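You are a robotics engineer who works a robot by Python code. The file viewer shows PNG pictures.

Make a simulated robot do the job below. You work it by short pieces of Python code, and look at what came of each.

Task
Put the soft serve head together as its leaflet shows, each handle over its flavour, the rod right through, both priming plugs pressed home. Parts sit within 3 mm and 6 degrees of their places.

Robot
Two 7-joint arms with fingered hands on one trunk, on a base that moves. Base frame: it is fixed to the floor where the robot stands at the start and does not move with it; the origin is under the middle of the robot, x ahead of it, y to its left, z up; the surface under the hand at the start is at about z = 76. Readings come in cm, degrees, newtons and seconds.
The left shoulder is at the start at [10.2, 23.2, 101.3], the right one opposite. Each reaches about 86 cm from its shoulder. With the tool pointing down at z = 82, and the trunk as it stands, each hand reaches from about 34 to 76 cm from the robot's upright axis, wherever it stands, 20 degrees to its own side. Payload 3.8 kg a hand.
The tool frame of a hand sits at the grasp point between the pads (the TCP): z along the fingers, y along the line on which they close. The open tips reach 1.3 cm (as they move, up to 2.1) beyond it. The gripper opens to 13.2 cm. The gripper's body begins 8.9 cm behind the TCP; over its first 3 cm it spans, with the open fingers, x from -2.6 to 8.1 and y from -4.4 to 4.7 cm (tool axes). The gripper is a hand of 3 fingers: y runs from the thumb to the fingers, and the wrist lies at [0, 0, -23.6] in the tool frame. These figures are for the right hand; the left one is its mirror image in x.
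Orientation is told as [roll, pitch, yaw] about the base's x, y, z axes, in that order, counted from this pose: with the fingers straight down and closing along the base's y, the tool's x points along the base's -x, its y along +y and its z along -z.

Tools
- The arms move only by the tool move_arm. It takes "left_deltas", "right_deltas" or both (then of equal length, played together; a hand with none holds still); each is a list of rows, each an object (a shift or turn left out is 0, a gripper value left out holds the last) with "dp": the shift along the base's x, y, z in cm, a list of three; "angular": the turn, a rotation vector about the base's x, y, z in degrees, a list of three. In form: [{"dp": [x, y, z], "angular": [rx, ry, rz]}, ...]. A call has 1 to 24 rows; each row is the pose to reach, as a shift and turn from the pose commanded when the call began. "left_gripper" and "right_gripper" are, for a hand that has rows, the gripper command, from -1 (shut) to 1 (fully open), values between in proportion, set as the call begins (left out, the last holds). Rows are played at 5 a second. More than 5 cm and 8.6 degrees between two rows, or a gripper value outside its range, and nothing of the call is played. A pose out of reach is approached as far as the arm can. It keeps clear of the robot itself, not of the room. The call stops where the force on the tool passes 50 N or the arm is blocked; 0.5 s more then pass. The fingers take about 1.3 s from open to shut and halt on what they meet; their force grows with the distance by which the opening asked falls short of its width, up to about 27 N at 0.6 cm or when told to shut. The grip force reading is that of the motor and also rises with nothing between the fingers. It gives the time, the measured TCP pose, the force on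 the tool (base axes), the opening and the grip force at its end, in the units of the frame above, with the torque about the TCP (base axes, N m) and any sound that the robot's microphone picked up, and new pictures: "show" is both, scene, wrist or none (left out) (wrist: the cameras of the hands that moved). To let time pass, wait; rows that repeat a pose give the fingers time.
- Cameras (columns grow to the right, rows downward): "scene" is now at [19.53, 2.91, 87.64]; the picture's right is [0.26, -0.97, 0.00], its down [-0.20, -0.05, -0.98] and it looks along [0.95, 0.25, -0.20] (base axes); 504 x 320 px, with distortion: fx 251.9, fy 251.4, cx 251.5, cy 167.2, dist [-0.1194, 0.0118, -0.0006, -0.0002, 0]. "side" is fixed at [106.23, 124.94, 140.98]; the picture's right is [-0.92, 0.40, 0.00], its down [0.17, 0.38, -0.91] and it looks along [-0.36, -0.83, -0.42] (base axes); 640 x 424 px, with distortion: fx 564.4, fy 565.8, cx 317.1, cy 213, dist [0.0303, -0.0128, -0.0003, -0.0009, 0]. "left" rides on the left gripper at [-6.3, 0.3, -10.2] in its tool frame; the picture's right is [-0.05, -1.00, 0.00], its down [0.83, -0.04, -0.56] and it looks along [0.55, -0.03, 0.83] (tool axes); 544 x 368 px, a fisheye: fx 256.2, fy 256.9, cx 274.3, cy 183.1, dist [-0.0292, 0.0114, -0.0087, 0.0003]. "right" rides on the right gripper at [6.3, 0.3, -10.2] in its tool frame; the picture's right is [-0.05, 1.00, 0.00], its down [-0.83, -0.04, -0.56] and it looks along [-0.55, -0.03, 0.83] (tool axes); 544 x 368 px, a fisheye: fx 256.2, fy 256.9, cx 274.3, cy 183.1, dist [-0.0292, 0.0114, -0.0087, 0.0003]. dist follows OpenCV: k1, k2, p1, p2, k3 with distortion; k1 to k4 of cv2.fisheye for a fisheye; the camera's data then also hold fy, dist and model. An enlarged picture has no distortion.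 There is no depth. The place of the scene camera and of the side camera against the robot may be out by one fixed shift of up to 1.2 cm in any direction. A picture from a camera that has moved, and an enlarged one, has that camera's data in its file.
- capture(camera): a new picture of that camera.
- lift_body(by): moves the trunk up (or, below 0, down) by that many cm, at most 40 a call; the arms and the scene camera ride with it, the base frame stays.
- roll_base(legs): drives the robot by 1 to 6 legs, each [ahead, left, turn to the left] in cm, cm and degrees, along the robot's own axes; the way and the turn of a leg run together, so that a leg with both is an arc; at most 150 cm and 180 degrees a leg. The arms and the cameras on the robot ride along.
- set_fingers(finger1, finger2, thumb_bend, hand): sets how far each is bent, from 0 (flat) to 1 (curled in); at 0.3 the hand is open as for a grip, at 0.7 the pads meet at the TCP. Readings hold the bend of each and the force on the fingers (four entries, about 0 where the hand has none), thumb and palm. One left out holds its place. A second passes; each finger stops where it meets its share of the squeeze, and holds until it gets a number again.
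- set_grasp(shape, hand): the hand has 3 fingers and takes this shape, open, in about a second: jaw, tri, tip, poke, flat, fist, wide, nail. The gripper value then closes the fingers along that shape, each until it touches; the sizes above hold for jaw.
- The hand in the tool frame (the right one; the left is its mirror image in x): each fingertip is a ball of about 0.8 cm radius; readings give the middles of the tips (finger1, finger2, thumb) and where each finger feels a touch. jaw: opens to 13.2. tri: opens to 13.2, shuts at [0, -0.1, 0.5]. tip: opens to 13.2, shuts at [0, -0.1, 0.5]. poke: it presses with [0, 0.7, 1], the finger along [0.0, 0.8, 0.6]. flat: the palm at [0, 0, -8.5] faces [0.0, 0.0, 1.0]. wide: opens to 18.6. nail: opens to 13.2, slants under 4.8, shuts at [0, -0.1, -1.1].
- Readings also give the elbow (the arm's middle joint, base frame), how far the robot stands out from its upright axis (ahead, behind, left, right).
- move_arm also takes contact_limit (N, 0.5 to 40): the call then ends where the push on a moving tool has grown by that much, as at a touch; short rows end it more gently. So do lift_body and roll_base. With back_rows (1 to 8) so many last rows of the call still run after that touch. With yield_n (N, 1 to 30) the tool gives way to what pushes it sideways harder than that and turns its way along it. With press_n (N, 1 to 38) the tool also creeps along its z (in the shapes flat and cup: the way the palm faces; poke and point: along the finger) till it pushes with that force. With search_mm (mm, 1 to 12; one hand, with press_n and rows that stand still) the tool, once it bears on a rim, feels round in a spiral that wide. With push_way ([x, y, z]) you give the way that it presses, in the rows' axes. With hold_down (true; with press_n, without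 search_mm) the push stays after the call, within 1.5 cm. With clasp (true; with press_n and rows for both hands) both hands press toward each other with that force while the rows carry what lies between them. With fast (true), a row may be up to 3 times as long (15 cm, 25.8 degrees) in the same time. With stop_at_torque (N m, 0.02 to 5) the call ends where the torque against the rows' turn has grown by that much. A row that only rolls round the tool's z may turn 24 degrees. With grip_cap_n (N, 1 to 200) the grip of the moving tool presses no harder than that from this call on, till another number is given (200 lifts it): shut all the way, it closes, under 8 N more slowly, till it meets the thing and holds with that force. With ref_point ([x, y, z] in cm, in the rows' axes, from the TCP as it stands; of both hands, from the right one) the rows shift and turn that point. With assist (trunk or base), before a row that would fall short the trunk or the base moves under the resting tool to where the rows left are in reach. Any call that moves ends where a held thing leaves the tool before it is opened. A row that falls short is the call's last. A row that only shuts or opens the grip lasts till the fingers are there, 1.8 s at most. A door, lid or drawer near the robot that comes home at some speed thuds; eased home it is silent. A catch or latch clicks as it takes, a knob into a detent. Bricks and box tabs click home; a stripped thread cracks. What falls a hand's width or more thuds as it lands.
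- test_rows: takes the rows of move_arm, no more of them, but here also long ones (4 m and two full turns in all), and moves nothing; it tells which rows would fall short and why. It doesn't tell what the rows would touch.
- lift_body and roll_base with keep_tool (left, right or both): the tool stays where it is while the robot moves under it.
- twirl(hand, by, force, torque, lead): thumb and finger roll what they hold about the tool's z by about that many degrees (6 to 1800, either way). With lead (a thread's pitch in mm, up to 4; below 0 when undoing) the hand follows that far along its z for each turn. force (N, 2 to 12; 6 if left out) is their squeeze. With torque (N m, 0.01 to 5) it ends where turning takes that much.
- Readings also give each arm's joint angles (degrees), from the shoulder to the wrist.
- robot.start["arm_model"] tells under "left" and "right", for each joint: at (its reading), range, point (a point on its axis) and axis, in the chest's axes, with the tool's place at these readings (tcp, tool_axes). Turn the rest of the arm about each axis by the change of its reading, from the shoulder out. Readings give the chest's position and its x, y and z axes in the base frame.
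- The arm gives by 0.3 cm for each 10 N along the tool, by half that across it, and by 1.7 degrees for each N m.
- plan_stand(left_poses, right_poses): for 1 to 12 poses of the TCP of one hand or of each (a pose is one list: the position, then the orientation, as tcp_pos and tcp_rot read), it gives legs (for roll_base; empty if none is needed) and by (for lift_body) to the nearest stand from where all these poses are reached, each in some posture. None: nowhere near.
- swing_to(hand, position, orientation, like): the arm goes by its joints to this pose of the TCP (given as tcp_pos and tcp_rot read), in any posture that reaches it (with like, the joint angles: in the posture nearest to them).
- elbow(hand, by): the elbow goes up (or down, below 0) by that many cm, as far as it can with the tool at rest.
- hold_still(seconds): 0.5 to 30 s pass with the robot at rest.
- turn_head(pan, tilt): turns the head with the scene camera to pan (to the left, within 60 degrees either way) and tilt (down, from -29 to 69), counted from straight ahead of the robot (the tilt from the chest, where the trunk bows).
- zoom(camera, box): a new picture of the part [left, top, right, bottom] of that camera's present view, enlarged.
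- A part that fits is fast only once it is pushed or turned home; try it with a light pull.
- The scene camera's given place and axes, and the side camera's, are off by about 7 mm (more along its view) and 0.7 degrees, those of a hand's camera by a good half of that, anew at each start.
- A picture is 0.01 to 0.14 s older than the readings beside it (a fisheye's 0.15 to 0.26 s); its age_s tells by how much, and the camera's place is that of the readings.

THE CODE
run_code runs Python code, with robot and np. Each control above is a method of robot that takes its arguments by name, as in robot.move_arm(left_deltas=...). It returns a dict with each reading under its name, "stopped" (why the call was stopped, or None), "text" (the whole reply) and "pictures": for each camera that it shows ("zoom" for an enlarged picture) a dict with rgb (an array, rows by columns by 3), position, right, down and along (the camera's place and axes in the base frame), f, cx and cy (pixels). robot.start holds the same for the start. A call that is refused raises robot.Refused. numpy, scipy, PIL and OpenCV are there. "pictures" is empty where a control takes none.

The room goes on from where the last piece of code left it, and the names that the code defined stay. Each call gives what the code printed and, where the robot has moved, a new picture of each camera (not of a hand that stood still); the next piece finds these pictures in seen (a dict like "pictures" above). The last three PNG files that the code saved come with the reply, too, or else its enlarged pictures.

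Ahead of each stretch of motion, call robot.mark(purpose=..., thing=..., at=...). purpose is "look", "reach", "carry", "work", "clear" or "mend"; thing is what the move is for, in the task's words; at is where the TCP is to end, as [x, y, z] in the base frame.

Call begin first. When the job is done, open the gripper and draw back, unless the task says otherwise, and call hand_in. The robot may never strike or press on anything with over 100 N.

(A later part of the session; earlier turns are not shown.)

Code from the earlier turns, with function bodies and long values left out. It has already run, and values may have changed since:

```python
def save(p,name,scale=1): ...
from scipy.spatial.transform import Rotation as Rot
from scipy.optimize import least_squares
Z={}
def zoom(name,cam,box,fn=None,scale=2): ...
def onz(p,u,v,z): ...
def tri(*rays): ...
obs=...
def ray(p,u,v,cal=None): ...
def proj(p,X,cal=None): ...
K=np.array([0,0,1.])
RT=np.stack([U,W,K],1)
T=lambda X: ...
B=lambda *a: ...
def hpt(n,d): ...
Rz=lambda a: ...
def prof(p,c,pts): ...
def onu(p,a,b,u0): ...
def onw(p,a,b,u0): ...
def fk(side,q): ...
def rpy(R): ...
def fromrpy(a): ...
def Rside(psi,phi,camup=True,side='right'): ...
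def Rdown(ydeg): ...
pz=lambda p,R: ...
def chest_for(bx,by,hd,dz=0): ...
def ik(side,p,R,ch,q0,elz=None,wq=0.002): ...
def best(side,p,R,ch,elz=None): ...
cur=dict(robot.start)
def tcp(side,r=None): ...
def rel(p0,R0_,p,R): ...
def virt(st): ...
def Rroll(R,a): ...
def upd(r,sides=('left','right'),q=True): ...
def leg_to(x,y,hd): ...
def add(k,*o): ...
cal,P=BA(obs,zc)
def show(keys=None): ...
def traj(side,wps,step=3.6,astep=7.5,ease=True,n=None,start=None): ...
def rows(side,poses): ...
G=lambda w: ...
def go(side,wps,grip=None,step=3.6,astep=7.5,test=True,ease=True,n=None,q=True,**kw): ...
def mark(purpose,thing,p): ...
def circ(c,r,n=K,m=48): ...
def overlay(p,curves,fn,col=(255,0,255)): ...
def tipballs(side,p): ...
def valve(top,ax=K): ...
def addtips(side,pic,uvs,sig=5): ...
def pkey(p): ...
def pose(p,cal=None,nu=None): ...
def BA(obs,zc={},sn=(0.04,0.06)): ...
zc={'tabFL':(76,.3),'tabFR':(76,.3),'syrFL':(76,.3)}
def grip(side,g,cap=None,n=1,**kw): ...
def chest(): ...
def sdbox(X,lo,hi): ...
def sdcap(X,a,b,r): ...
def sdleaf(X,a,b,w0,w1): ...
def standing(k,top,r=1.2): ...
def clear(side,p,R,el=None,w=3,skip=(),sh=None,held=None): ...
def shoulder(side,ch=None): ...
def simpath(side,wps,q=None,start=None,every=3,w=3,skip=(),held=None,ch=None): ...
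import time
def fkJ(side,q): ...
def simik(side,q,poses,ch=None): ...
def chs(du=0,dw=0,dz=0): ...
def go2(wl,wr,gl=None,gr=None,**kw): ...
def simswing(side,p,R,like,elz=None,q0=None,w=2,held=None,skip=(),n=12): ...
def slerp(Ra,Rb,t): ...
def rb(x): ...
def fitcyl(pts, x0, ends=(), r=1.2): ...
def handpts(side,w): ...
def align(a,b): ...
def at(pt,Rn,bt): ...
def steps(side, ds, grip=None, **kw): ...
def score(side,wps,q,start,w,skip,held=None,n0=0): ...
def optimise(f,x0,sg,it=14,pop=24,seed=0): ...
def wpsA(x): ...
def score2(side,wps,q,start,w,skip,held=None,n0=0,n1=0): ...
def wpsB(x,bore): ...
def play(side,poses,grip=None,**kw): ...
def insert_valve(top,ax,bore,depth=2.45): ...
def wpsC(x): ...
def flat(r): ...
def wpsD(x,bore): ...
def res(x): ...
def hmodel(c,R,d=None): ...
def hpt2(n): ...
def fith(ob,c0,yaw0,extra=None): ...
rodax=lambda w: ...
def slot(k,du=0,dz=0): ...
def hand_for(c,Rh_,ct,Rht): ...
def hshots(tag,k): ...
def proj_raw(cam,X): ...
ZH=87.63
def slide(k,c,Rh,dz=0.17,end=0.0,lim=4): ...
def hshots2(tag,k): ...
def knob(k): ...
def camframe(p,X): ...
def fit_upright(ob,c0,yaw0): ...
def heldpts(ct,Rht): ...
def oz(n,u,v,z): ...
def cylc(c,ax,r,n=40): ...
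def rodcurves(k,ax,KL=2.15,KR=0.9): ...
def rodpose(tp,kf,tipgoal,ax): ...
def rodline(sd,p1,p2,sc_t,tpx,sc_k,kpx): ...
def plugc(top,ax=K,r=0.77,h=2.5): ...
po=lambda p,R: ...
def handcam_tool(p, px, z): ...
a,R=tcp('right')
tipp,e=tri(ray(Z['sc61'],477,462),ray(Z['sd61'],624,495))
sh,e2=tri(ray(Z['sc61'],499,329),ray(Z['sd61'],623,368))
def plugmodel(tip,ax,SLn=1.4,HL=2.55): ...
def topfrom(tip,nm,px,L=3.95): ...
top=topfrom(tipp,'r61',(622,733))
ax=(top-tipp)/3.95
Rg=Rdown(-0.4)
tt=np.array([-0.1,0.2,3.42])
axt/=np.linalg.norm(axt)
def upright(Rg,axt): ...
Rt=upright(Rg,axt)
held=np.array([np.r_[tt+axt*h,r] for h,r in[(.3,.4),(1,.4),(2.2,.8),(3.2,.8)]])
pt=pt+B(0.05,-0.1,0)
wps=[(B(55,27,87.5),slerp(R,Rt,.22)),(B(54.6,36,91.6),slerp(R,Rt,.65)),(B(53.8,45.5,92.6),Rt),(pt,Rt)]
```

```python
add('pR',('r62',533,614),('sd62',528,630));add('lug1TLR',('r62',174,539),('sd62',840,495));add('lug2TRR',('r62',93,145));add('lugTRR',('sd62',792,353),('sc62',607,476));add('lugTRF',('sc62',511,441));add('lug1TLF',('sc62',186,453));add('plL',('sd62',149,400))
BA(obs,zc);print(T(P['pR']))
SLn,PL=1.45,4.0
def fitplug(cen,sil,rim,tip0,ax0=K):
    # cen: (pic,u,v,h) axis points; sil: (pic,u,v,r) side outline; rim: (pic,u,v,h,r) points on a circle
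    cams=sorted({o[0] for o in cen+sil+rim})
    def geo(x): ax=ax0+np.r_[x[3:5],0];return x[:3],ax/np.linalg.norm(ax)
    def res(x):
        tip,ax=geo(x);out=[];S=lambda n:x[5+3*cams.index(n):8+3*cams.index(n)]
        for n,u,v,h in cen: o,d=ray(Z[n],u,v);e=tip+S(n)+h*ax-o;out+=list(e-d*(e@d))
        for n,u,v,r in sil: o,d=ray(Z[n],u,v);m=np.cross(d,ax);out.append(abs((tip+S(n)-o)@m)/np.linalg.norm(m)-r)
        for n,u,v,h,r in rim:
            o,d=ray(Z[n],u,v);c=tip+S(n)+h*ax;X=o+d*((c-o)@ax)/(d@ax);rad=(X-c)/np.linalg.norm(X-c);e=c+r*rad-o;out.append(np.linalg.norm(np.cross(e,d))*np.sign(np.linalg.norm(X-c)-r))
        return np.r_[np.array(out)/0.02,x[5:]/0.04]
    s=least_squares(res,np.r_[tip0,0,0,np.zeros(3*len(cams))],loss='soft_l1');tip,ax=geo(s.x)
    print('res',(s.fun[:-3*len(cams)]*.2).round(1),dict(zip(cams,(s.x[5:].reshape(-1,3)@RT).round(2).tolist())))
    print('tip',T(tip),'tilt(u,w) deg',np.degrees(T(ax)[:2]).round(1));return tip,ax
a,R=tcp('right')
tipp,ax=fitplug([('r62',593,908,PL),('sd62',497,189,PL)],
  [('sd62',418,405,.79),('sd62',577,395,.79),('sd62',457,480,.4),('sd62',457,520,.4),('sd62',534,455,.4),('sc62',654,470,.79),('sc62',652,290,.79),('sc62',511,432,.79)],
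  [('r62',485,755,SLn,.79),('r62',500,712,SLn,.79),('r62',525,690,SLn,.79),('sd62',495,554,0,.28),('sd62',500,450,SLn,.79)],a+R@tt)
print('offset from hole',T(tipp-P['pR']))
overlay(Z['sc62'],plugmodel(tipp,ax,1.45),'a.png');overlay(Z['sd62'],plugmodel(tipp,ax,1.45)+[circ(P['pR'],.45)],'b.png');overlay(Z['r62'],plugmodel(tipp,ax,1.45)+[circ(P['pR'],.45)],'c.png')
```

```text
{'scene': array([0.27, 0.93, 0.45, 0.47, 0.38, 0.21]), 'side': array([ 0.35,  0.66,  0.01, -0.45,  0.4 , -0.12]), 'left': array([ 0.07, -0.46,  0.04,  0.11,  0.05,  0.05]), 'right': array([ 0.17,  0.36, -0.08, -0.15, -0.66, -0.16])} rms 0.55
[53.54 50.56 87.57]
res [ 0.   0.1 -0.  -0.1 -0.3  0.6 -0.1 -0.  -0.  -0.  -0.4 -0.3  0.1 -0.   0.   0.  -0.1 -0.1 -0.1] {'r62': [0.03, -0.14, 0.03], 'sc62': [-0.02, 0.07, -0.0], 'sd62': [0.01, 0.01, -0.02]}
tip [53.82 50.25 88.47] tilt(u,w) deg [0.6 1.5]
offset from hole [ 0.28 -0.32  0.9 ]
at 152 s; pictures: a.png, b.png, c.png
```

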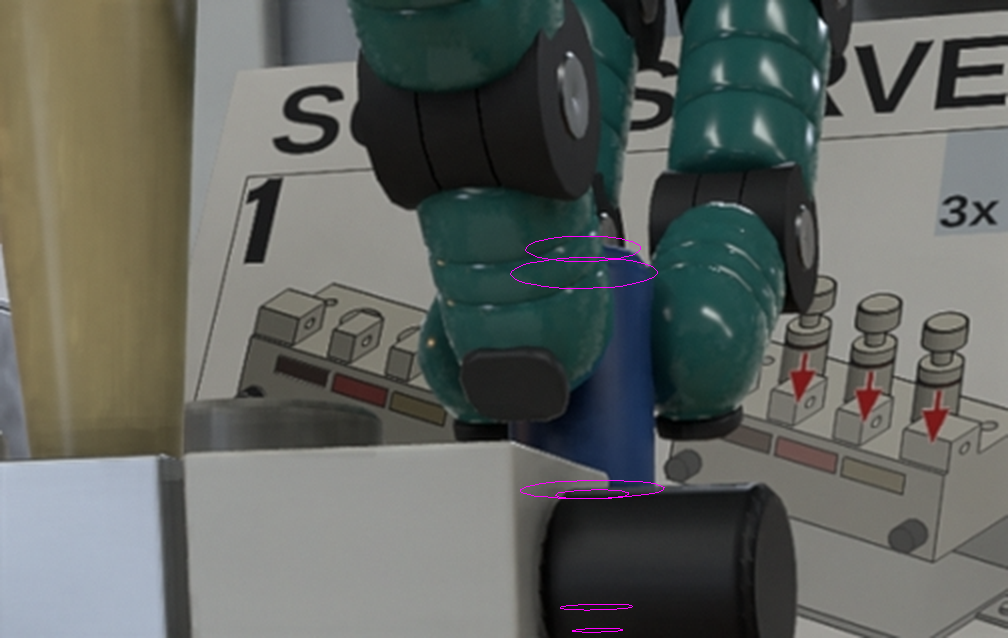

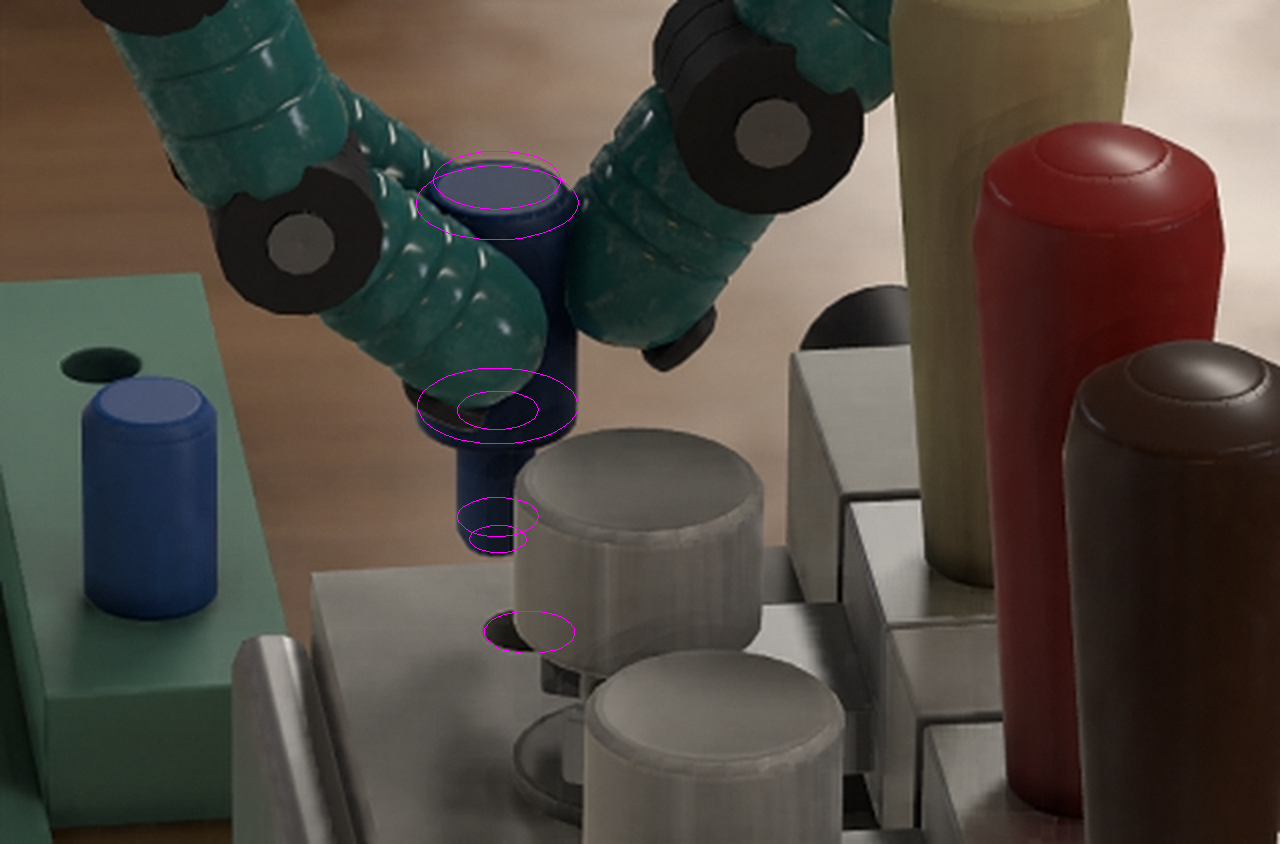

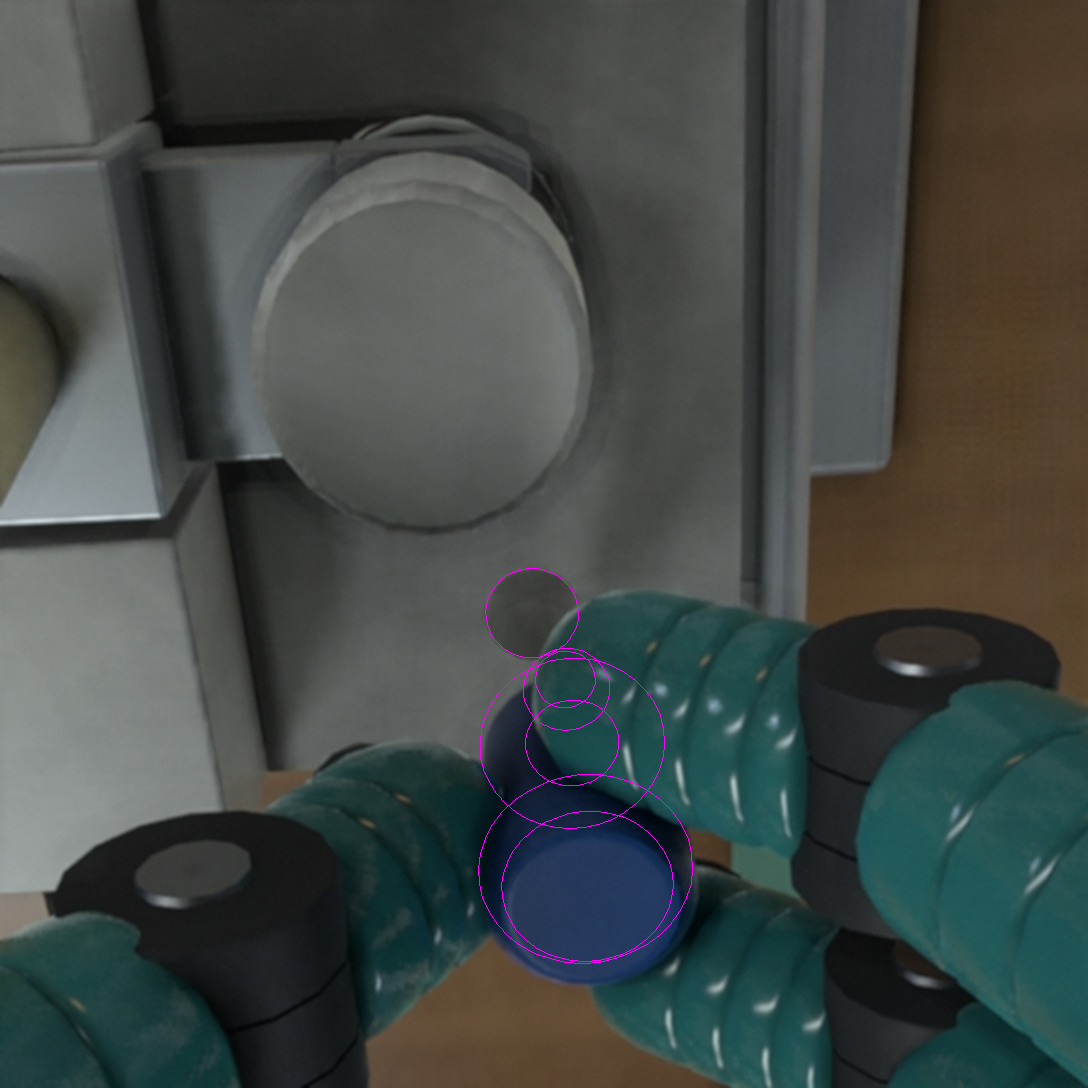

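```python
a,R=tcp('right')
mark('carry','priming plug',a+B(-.28,.22,-.6))
r=steps('right',[(-.16,.13,-.2),(-.28,.22,-.45),(-.28,.22,-.6)],contact_limit=4)
time.sleep(.35)
zoom('r63','right',[200,50,350,200],'a.png')
zoom('sd63','side',[303,208,343,250],'b.png')
zoom('sc63','scene',[190,45,260,105],'c.png')
```

```text
t 152.6 stopped None
right T [53.05 50.78 91.27] rot [1.7, 0.3, -106.5] F [ 0.63 -0.76  0.3 ] tq [ 0.01 -0.02  0.  ] w 0.88 gf 21.6 
   q [139.4, 24.5, -75.1, 78.3, 104.8, -94.8, 85.6] elbow [ 47.01  21.71 111.53]
[[1.2, 0.81, 0.38], [-1.21, 1.17, 0.41], [-0.06, -1.01, 0.26]] [9.7, 13.8, 0.0, 0.0, 18.3, 0.1]
[]
at 153 s; pictures: scene, right, side, a.png, b.png, c.png
```

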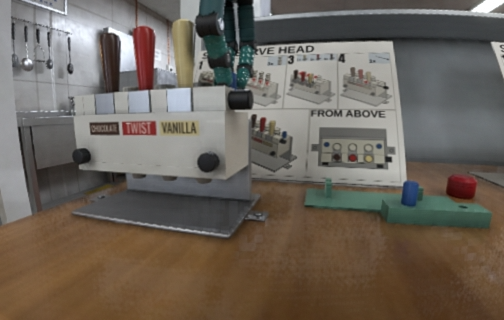

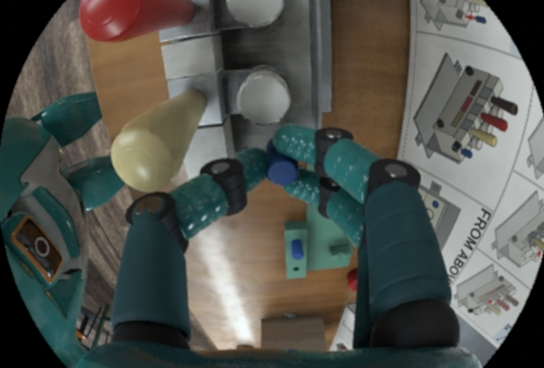

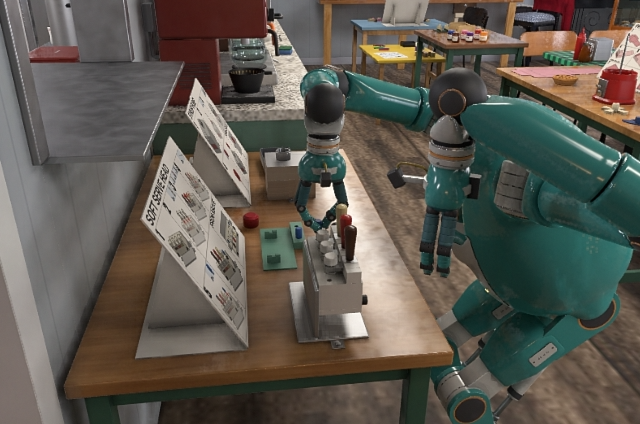

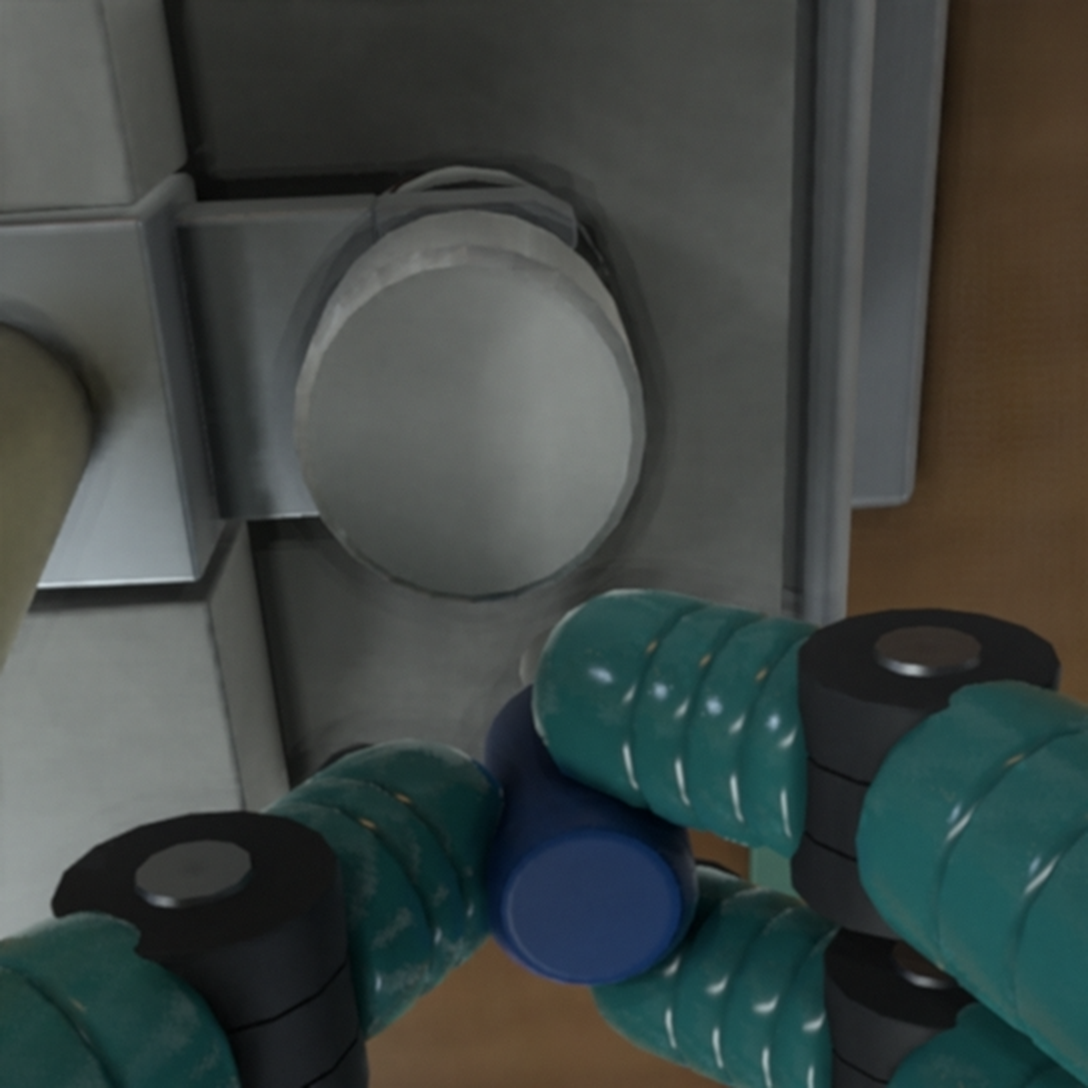

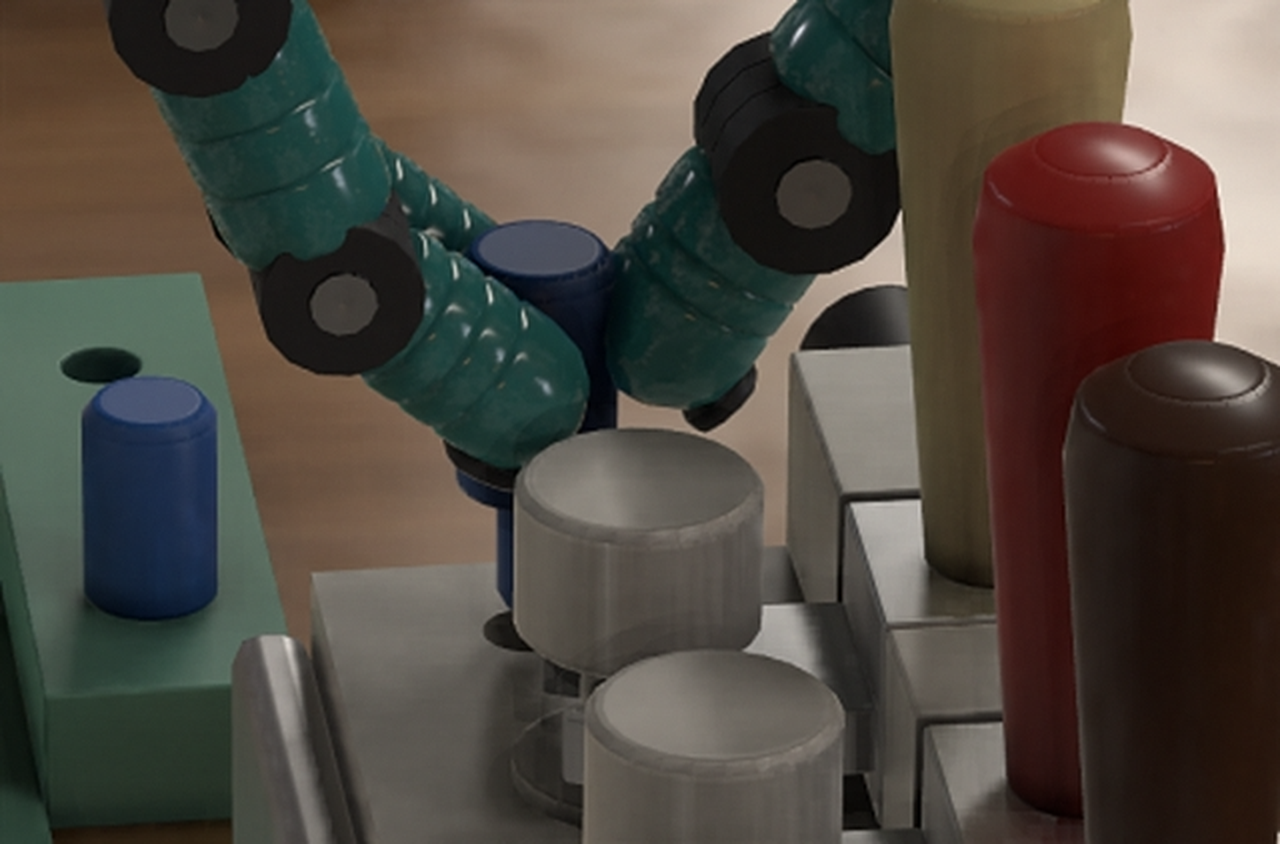

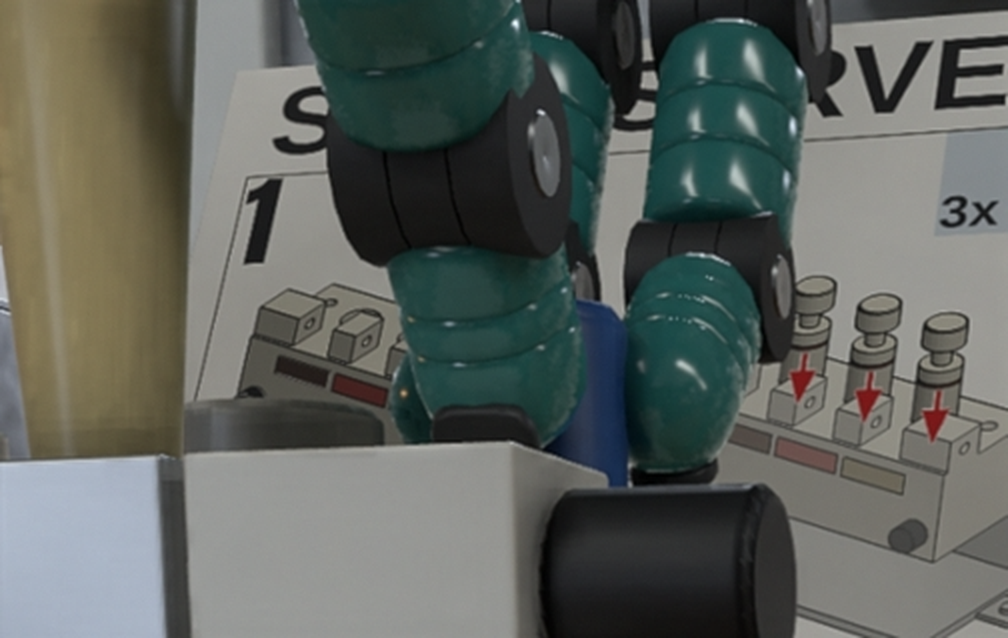

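```python
a,R=tcp('right')
mark('work','priming plug into its hole',a+B(.08,.03,-1.75))
ds=[(.08,.03,-.1)]+[(.08,.03,float(-z)) for z in np.arange(.25,1.9,.15)]
r=steps('right',ds,contact_limit=7)
time.sleep(.35)
zoom('r64','right',[200,50,350,200],'a.png')
zoom('sd64','side',[303,208,343,250],'b.png')
zoom('sc64','scene',[190,45,260,105],'c.png')
```

```text
t 155.3 stopped None
right T [53.08 50.63 89.55] rot [1.7, 0.3, -106.5] F [ 1.69 -1.19  2.  ] tq [-0.03 -0.03  0.  ] w 0.88 gf 21.9 
   q [137.8, 24.3, -75.7, 79.3, 103.5, -93.5, 86.1] elbow [ 47.31  21.25 110.79]
[[1.2, 0.81, 0.38], [-1.21, 1.17, 0.41], [-0.06, -1.01, 0.26]] [9.5, 15.0, 0.0, 0.1, 18.6, 0.2]
[]
at 155 s; pictures: scene, right, side, a.png, b.png, c.png
```

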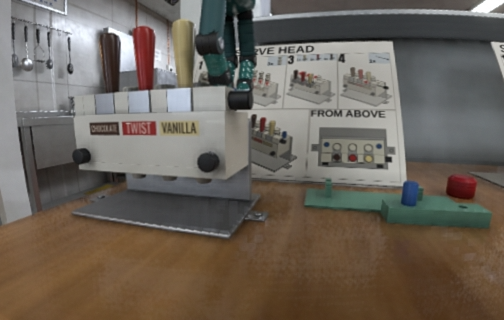

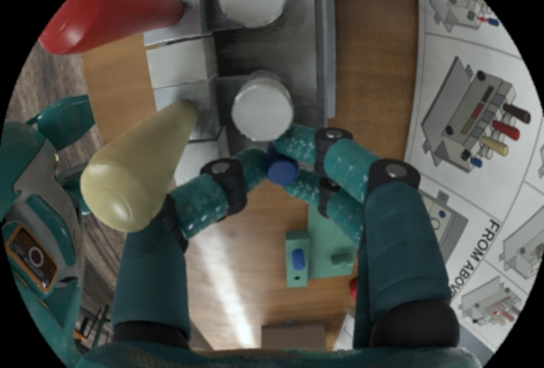

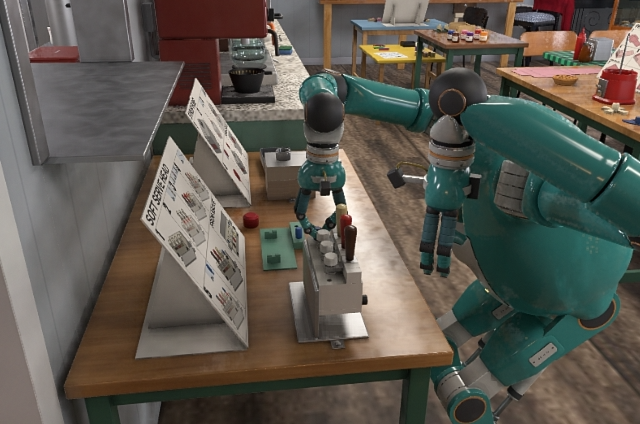

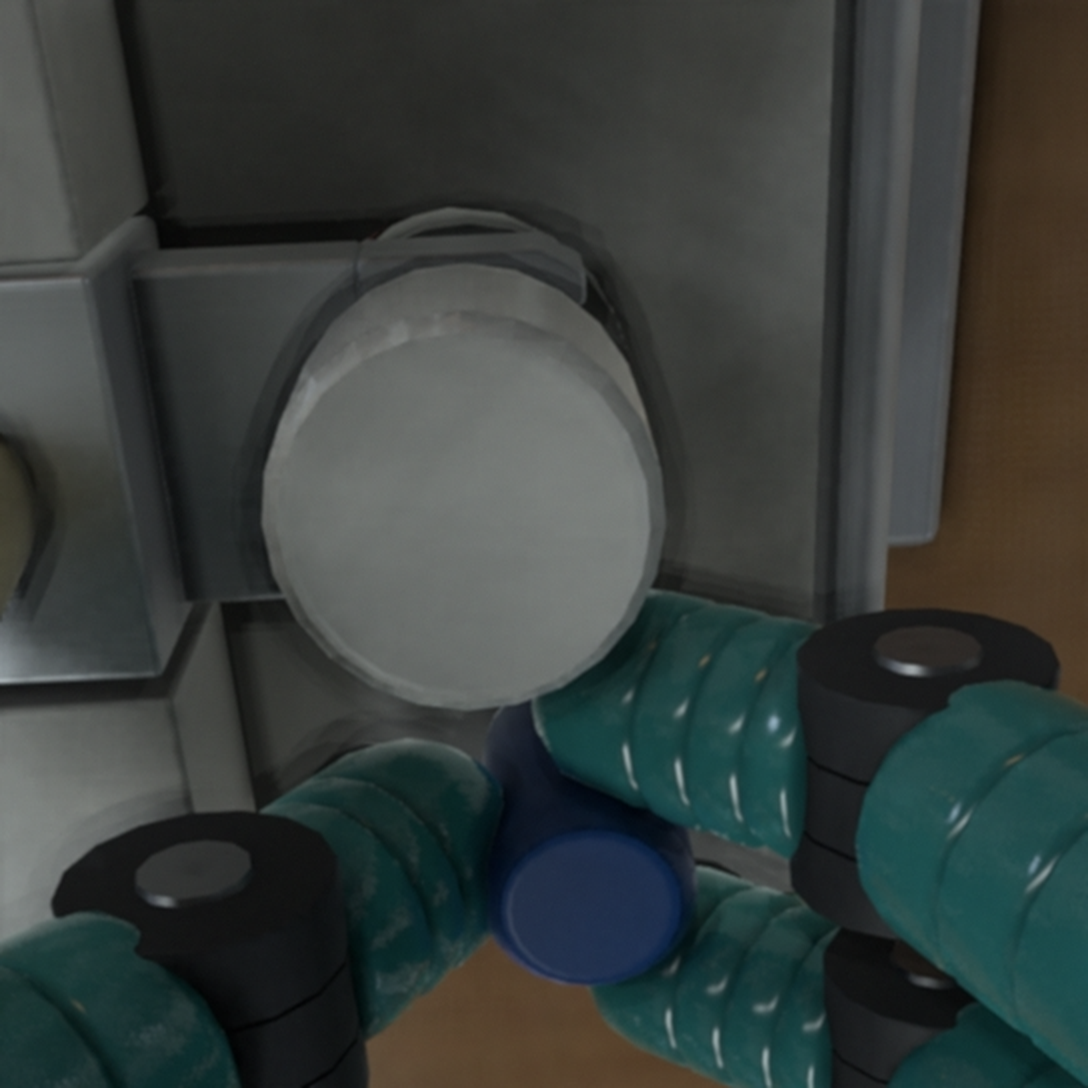

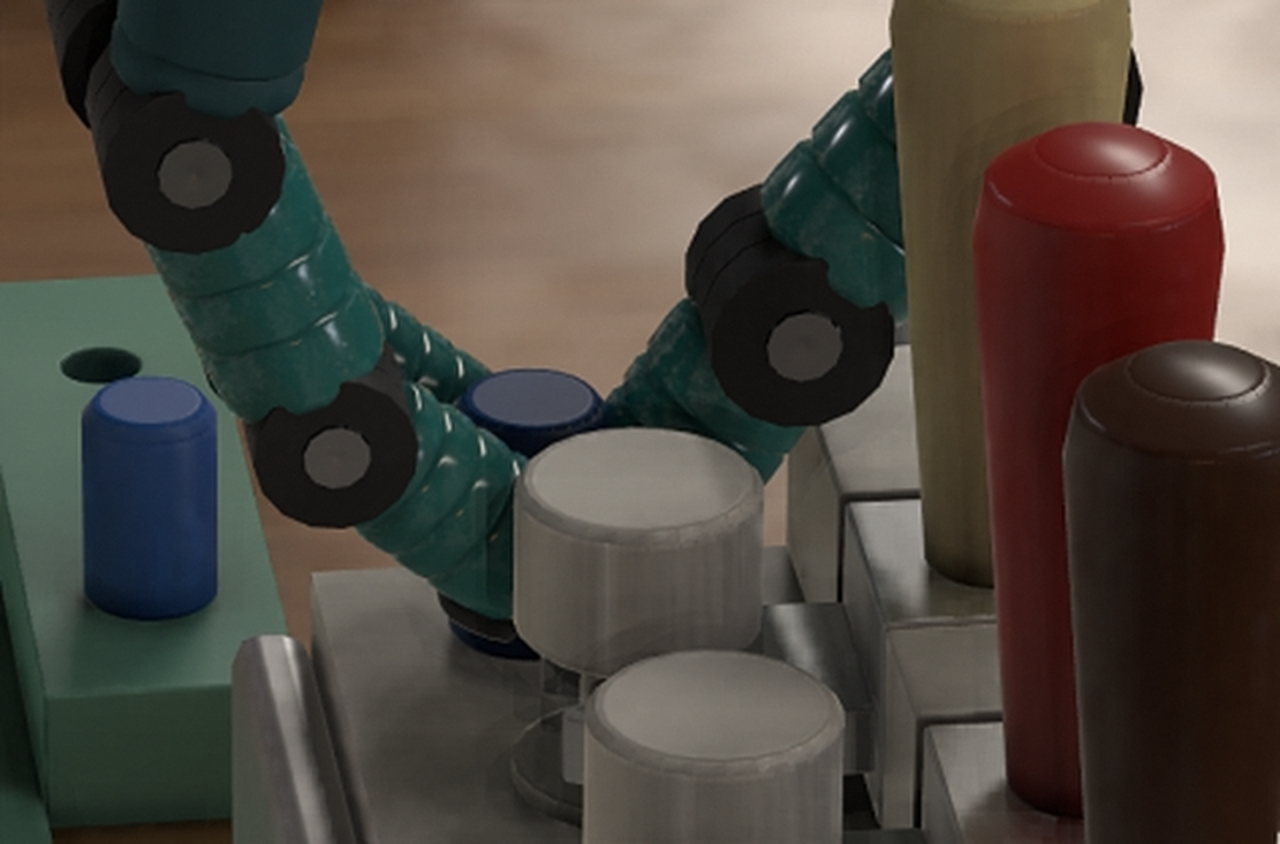

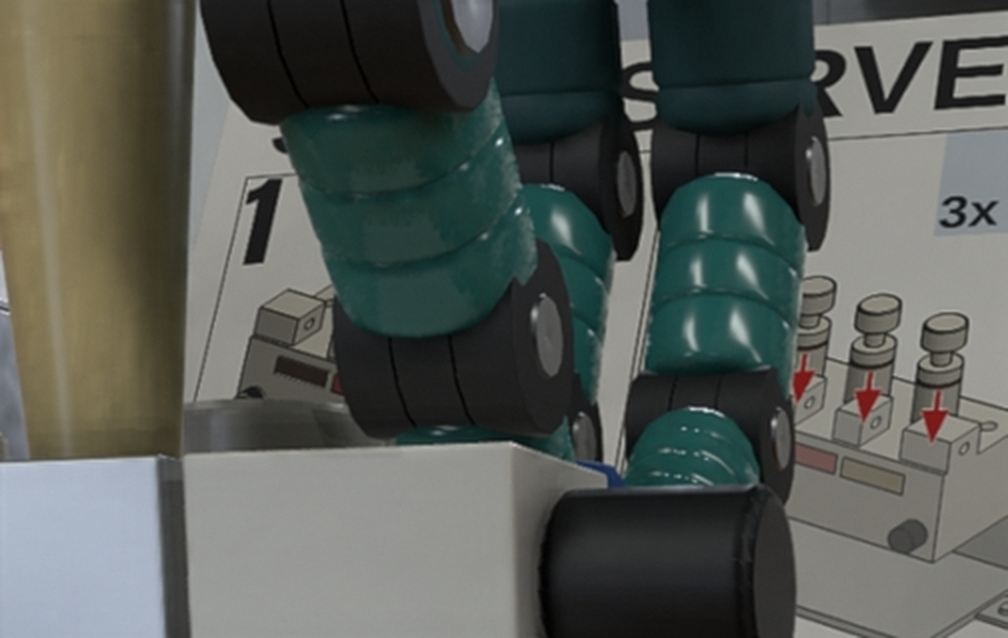

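```python
print([l for l in r['text'].split('\n') if 'touch' in l or 'sound' in l or 'click' in l])
def seatgap(nm,px,hole):
    o,d=ray(Z[nm],*px);n=np.cross(np.cross(d,K),K);t=((hole-o)@n)/(d@n);return T(o+t*d)
print(seatgap('sd64',(531,398),P['pR']),'holder top-to-face', T(P['plL'])[2]-seatgap('sd61',(621,679),P['plR'])[2])
hp=P['pR'].copy();hp[2]=ZH
overlay(Z['sd64'],plugmodel(hp-1.45*K,K,1.45),'a.png')
```

```text
['right_touch: [[0.72, 0.65, 0.4], [-0.83, 0.85, 0.46], [-0.1, -0.46, 0.32]]']
[53.54 50.56 90.18] holder top-to-face 2.5116683492390166
at 155 s; pictures: a.png
```

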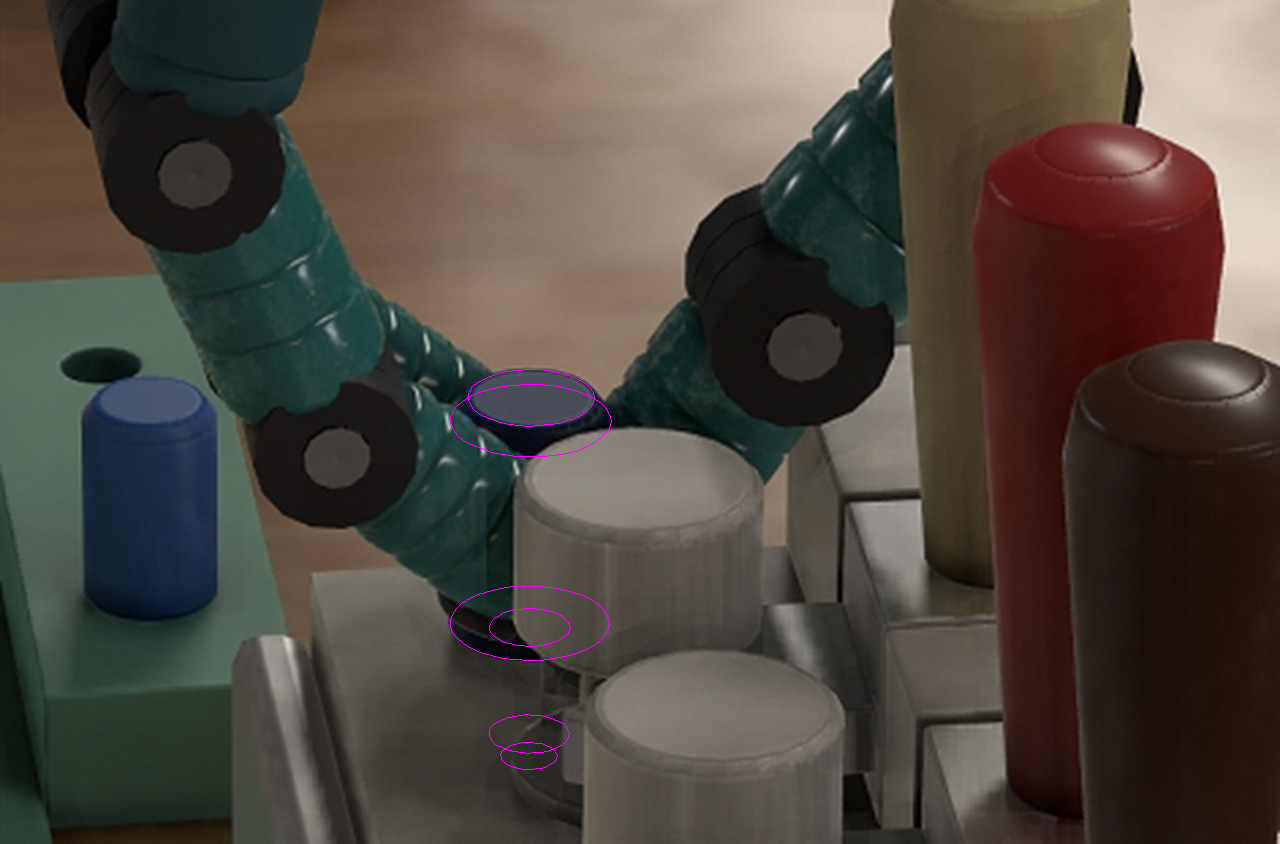

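```python
a,R=tcp('right')
mark('work','press the priming plug home',a+B(0,0,-.3))
ds=[(0.04,-0.03,float(-z)) for z in np.arange(.1,.85,.1)]
r=steps('right',ds,contact_limit=13)
print([l for l in r['text'].split('\n') if 'touch' in l or 'sound' in l or 'click' in l])
time.sleep(.35)
zoom('r65','right',[200,50,350,200],'a.png')
zoom('sd65','side',[303,208,343,250],'b.png')
```

```text
t 157.0 stopped None
right T [53.15 50.83 89.46] rot [1.8, 0.5, -106.4] F [-1.62 -4.2  14.5 ] tq [-0.03  0.07 -0.02] w 0.92 gf 23.4 
   q [137.6, 24.3, -75.7, 79.3, 103.2, -93.4, 86.1] elbow [ 47.31  21.5  110.2 ]
[[1.2, 0.81, 0.38], [-1.22, 1.08, 0.38], [-0.06, -1.01, 0.26]] [9.5, 17.9, 0.1, 0.2, 25.6, 0.0]
['heard: snap']
['right_touch: [[0.73, 0.6, 0.41], [-0.82, 0.84, 0.51], [-0.08, -0.74, 0.14]]']
at 157 s; pictures: scene, side, a.png, b.png
```

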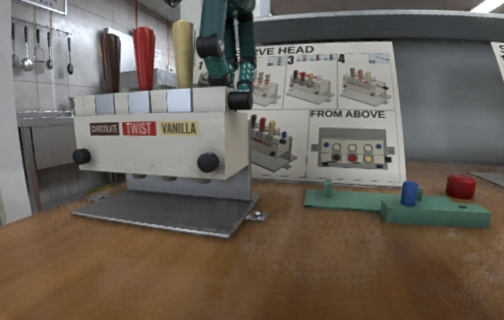

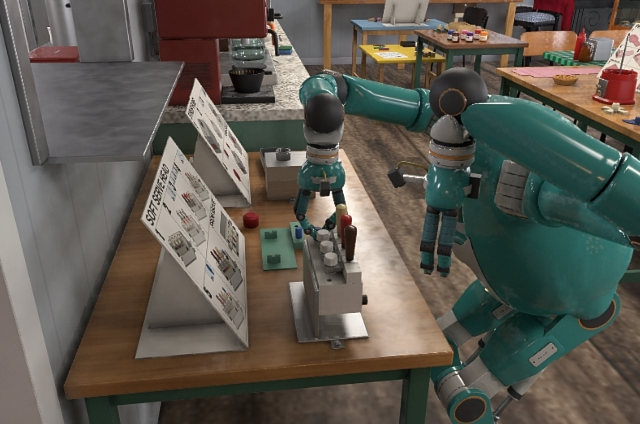

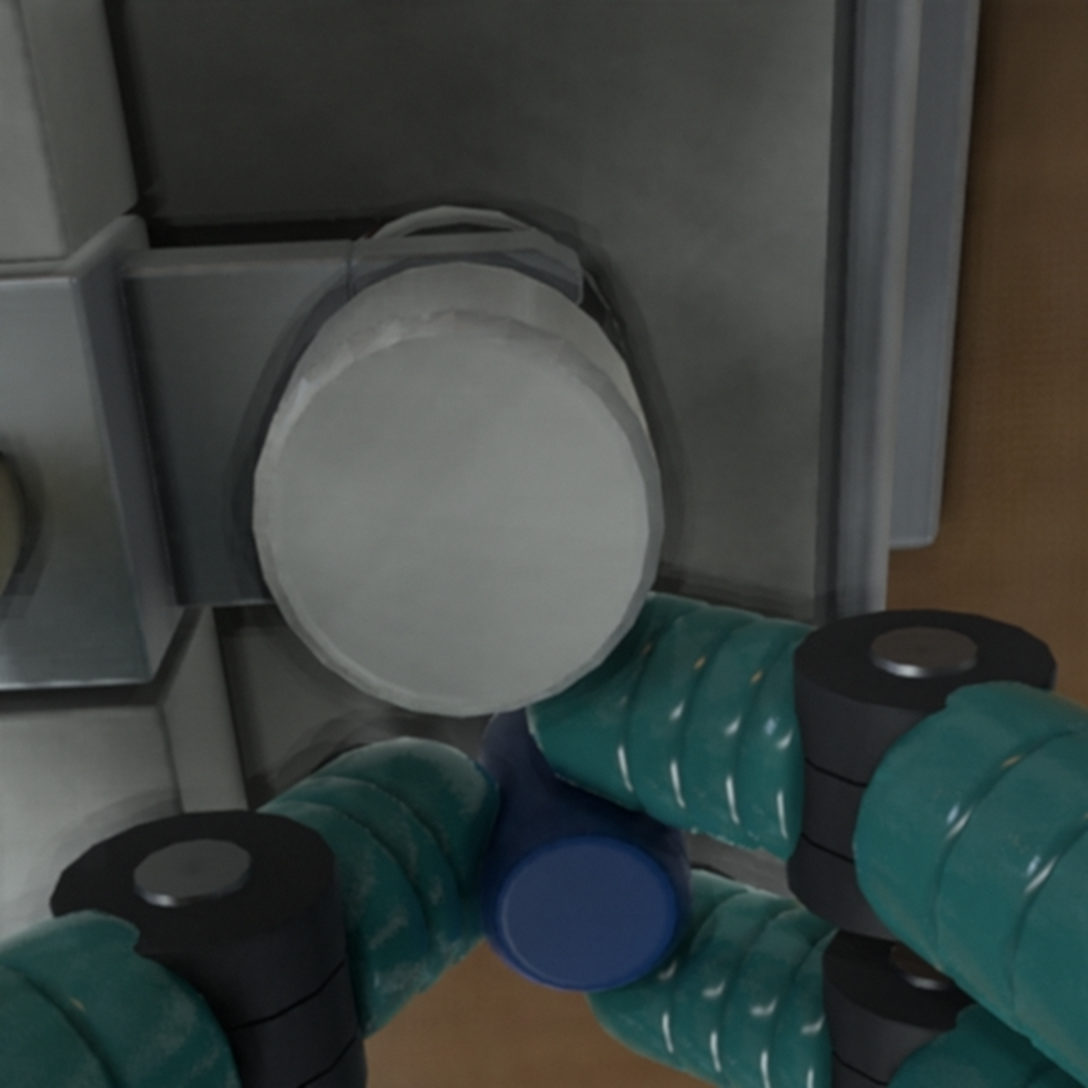

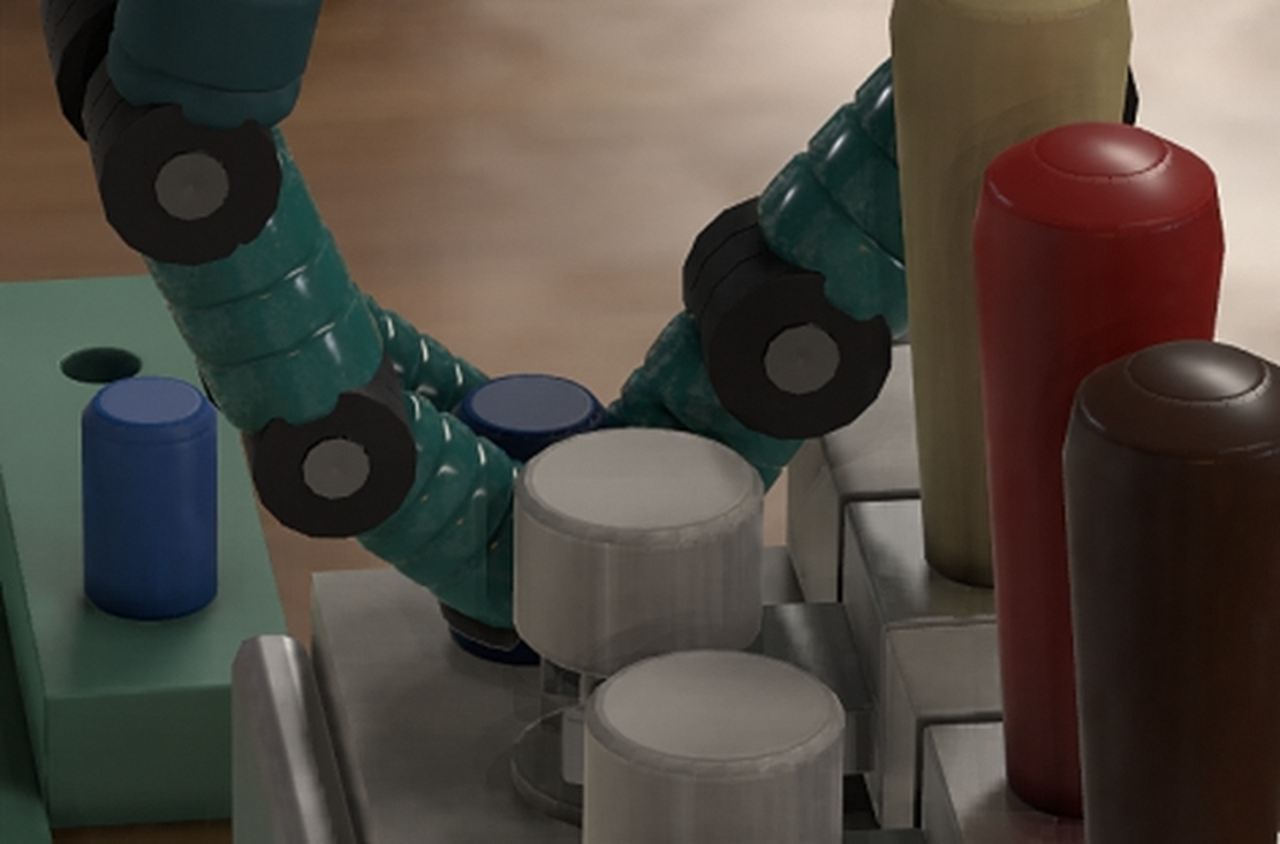

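```python
a,R=tcp('right')
mark('work','light pull on the priming plug',a+B(0,0,.1))
r=steps('right',[(0,0,.35),(0,0,.65),(0,0,.85),(0,0,.92)])
print([l for l in r['text'].split('\n') if 'touch' in l or 'heard' in l])
time.sleep(.3)
zoom('sd66','side',[303,208,343,250],'b.png')
```

```text
t 157.9 stopped None
right T [53.   50.73 89.45] rot [1.6, 0.3, -106.4] F [-2.01 -0.26 -2.1 ] tq [0.03 0.06 0.03] w 0.93 gf 23.9 
   q [137.6, 24.3, -75.6, 79.2, 103.4, -93.7, 86.0] elbow [ 47.31  21.5  110.2 ]
[[1.2, 0.81, 0.38], [-1.15, 1.13, 0.49], [-0.06, -1.01, 0.26]] [10.5, 15.8, 0.0, 0.0, 21.6, 0.0]
[]
['right_touch: [[0.67, 0.58, 0.44], [-0.78, 0.67, 0.42], [-0.1, -0.49, 0.3]]']
at 158 s; pictures: scene, side, b.png
```

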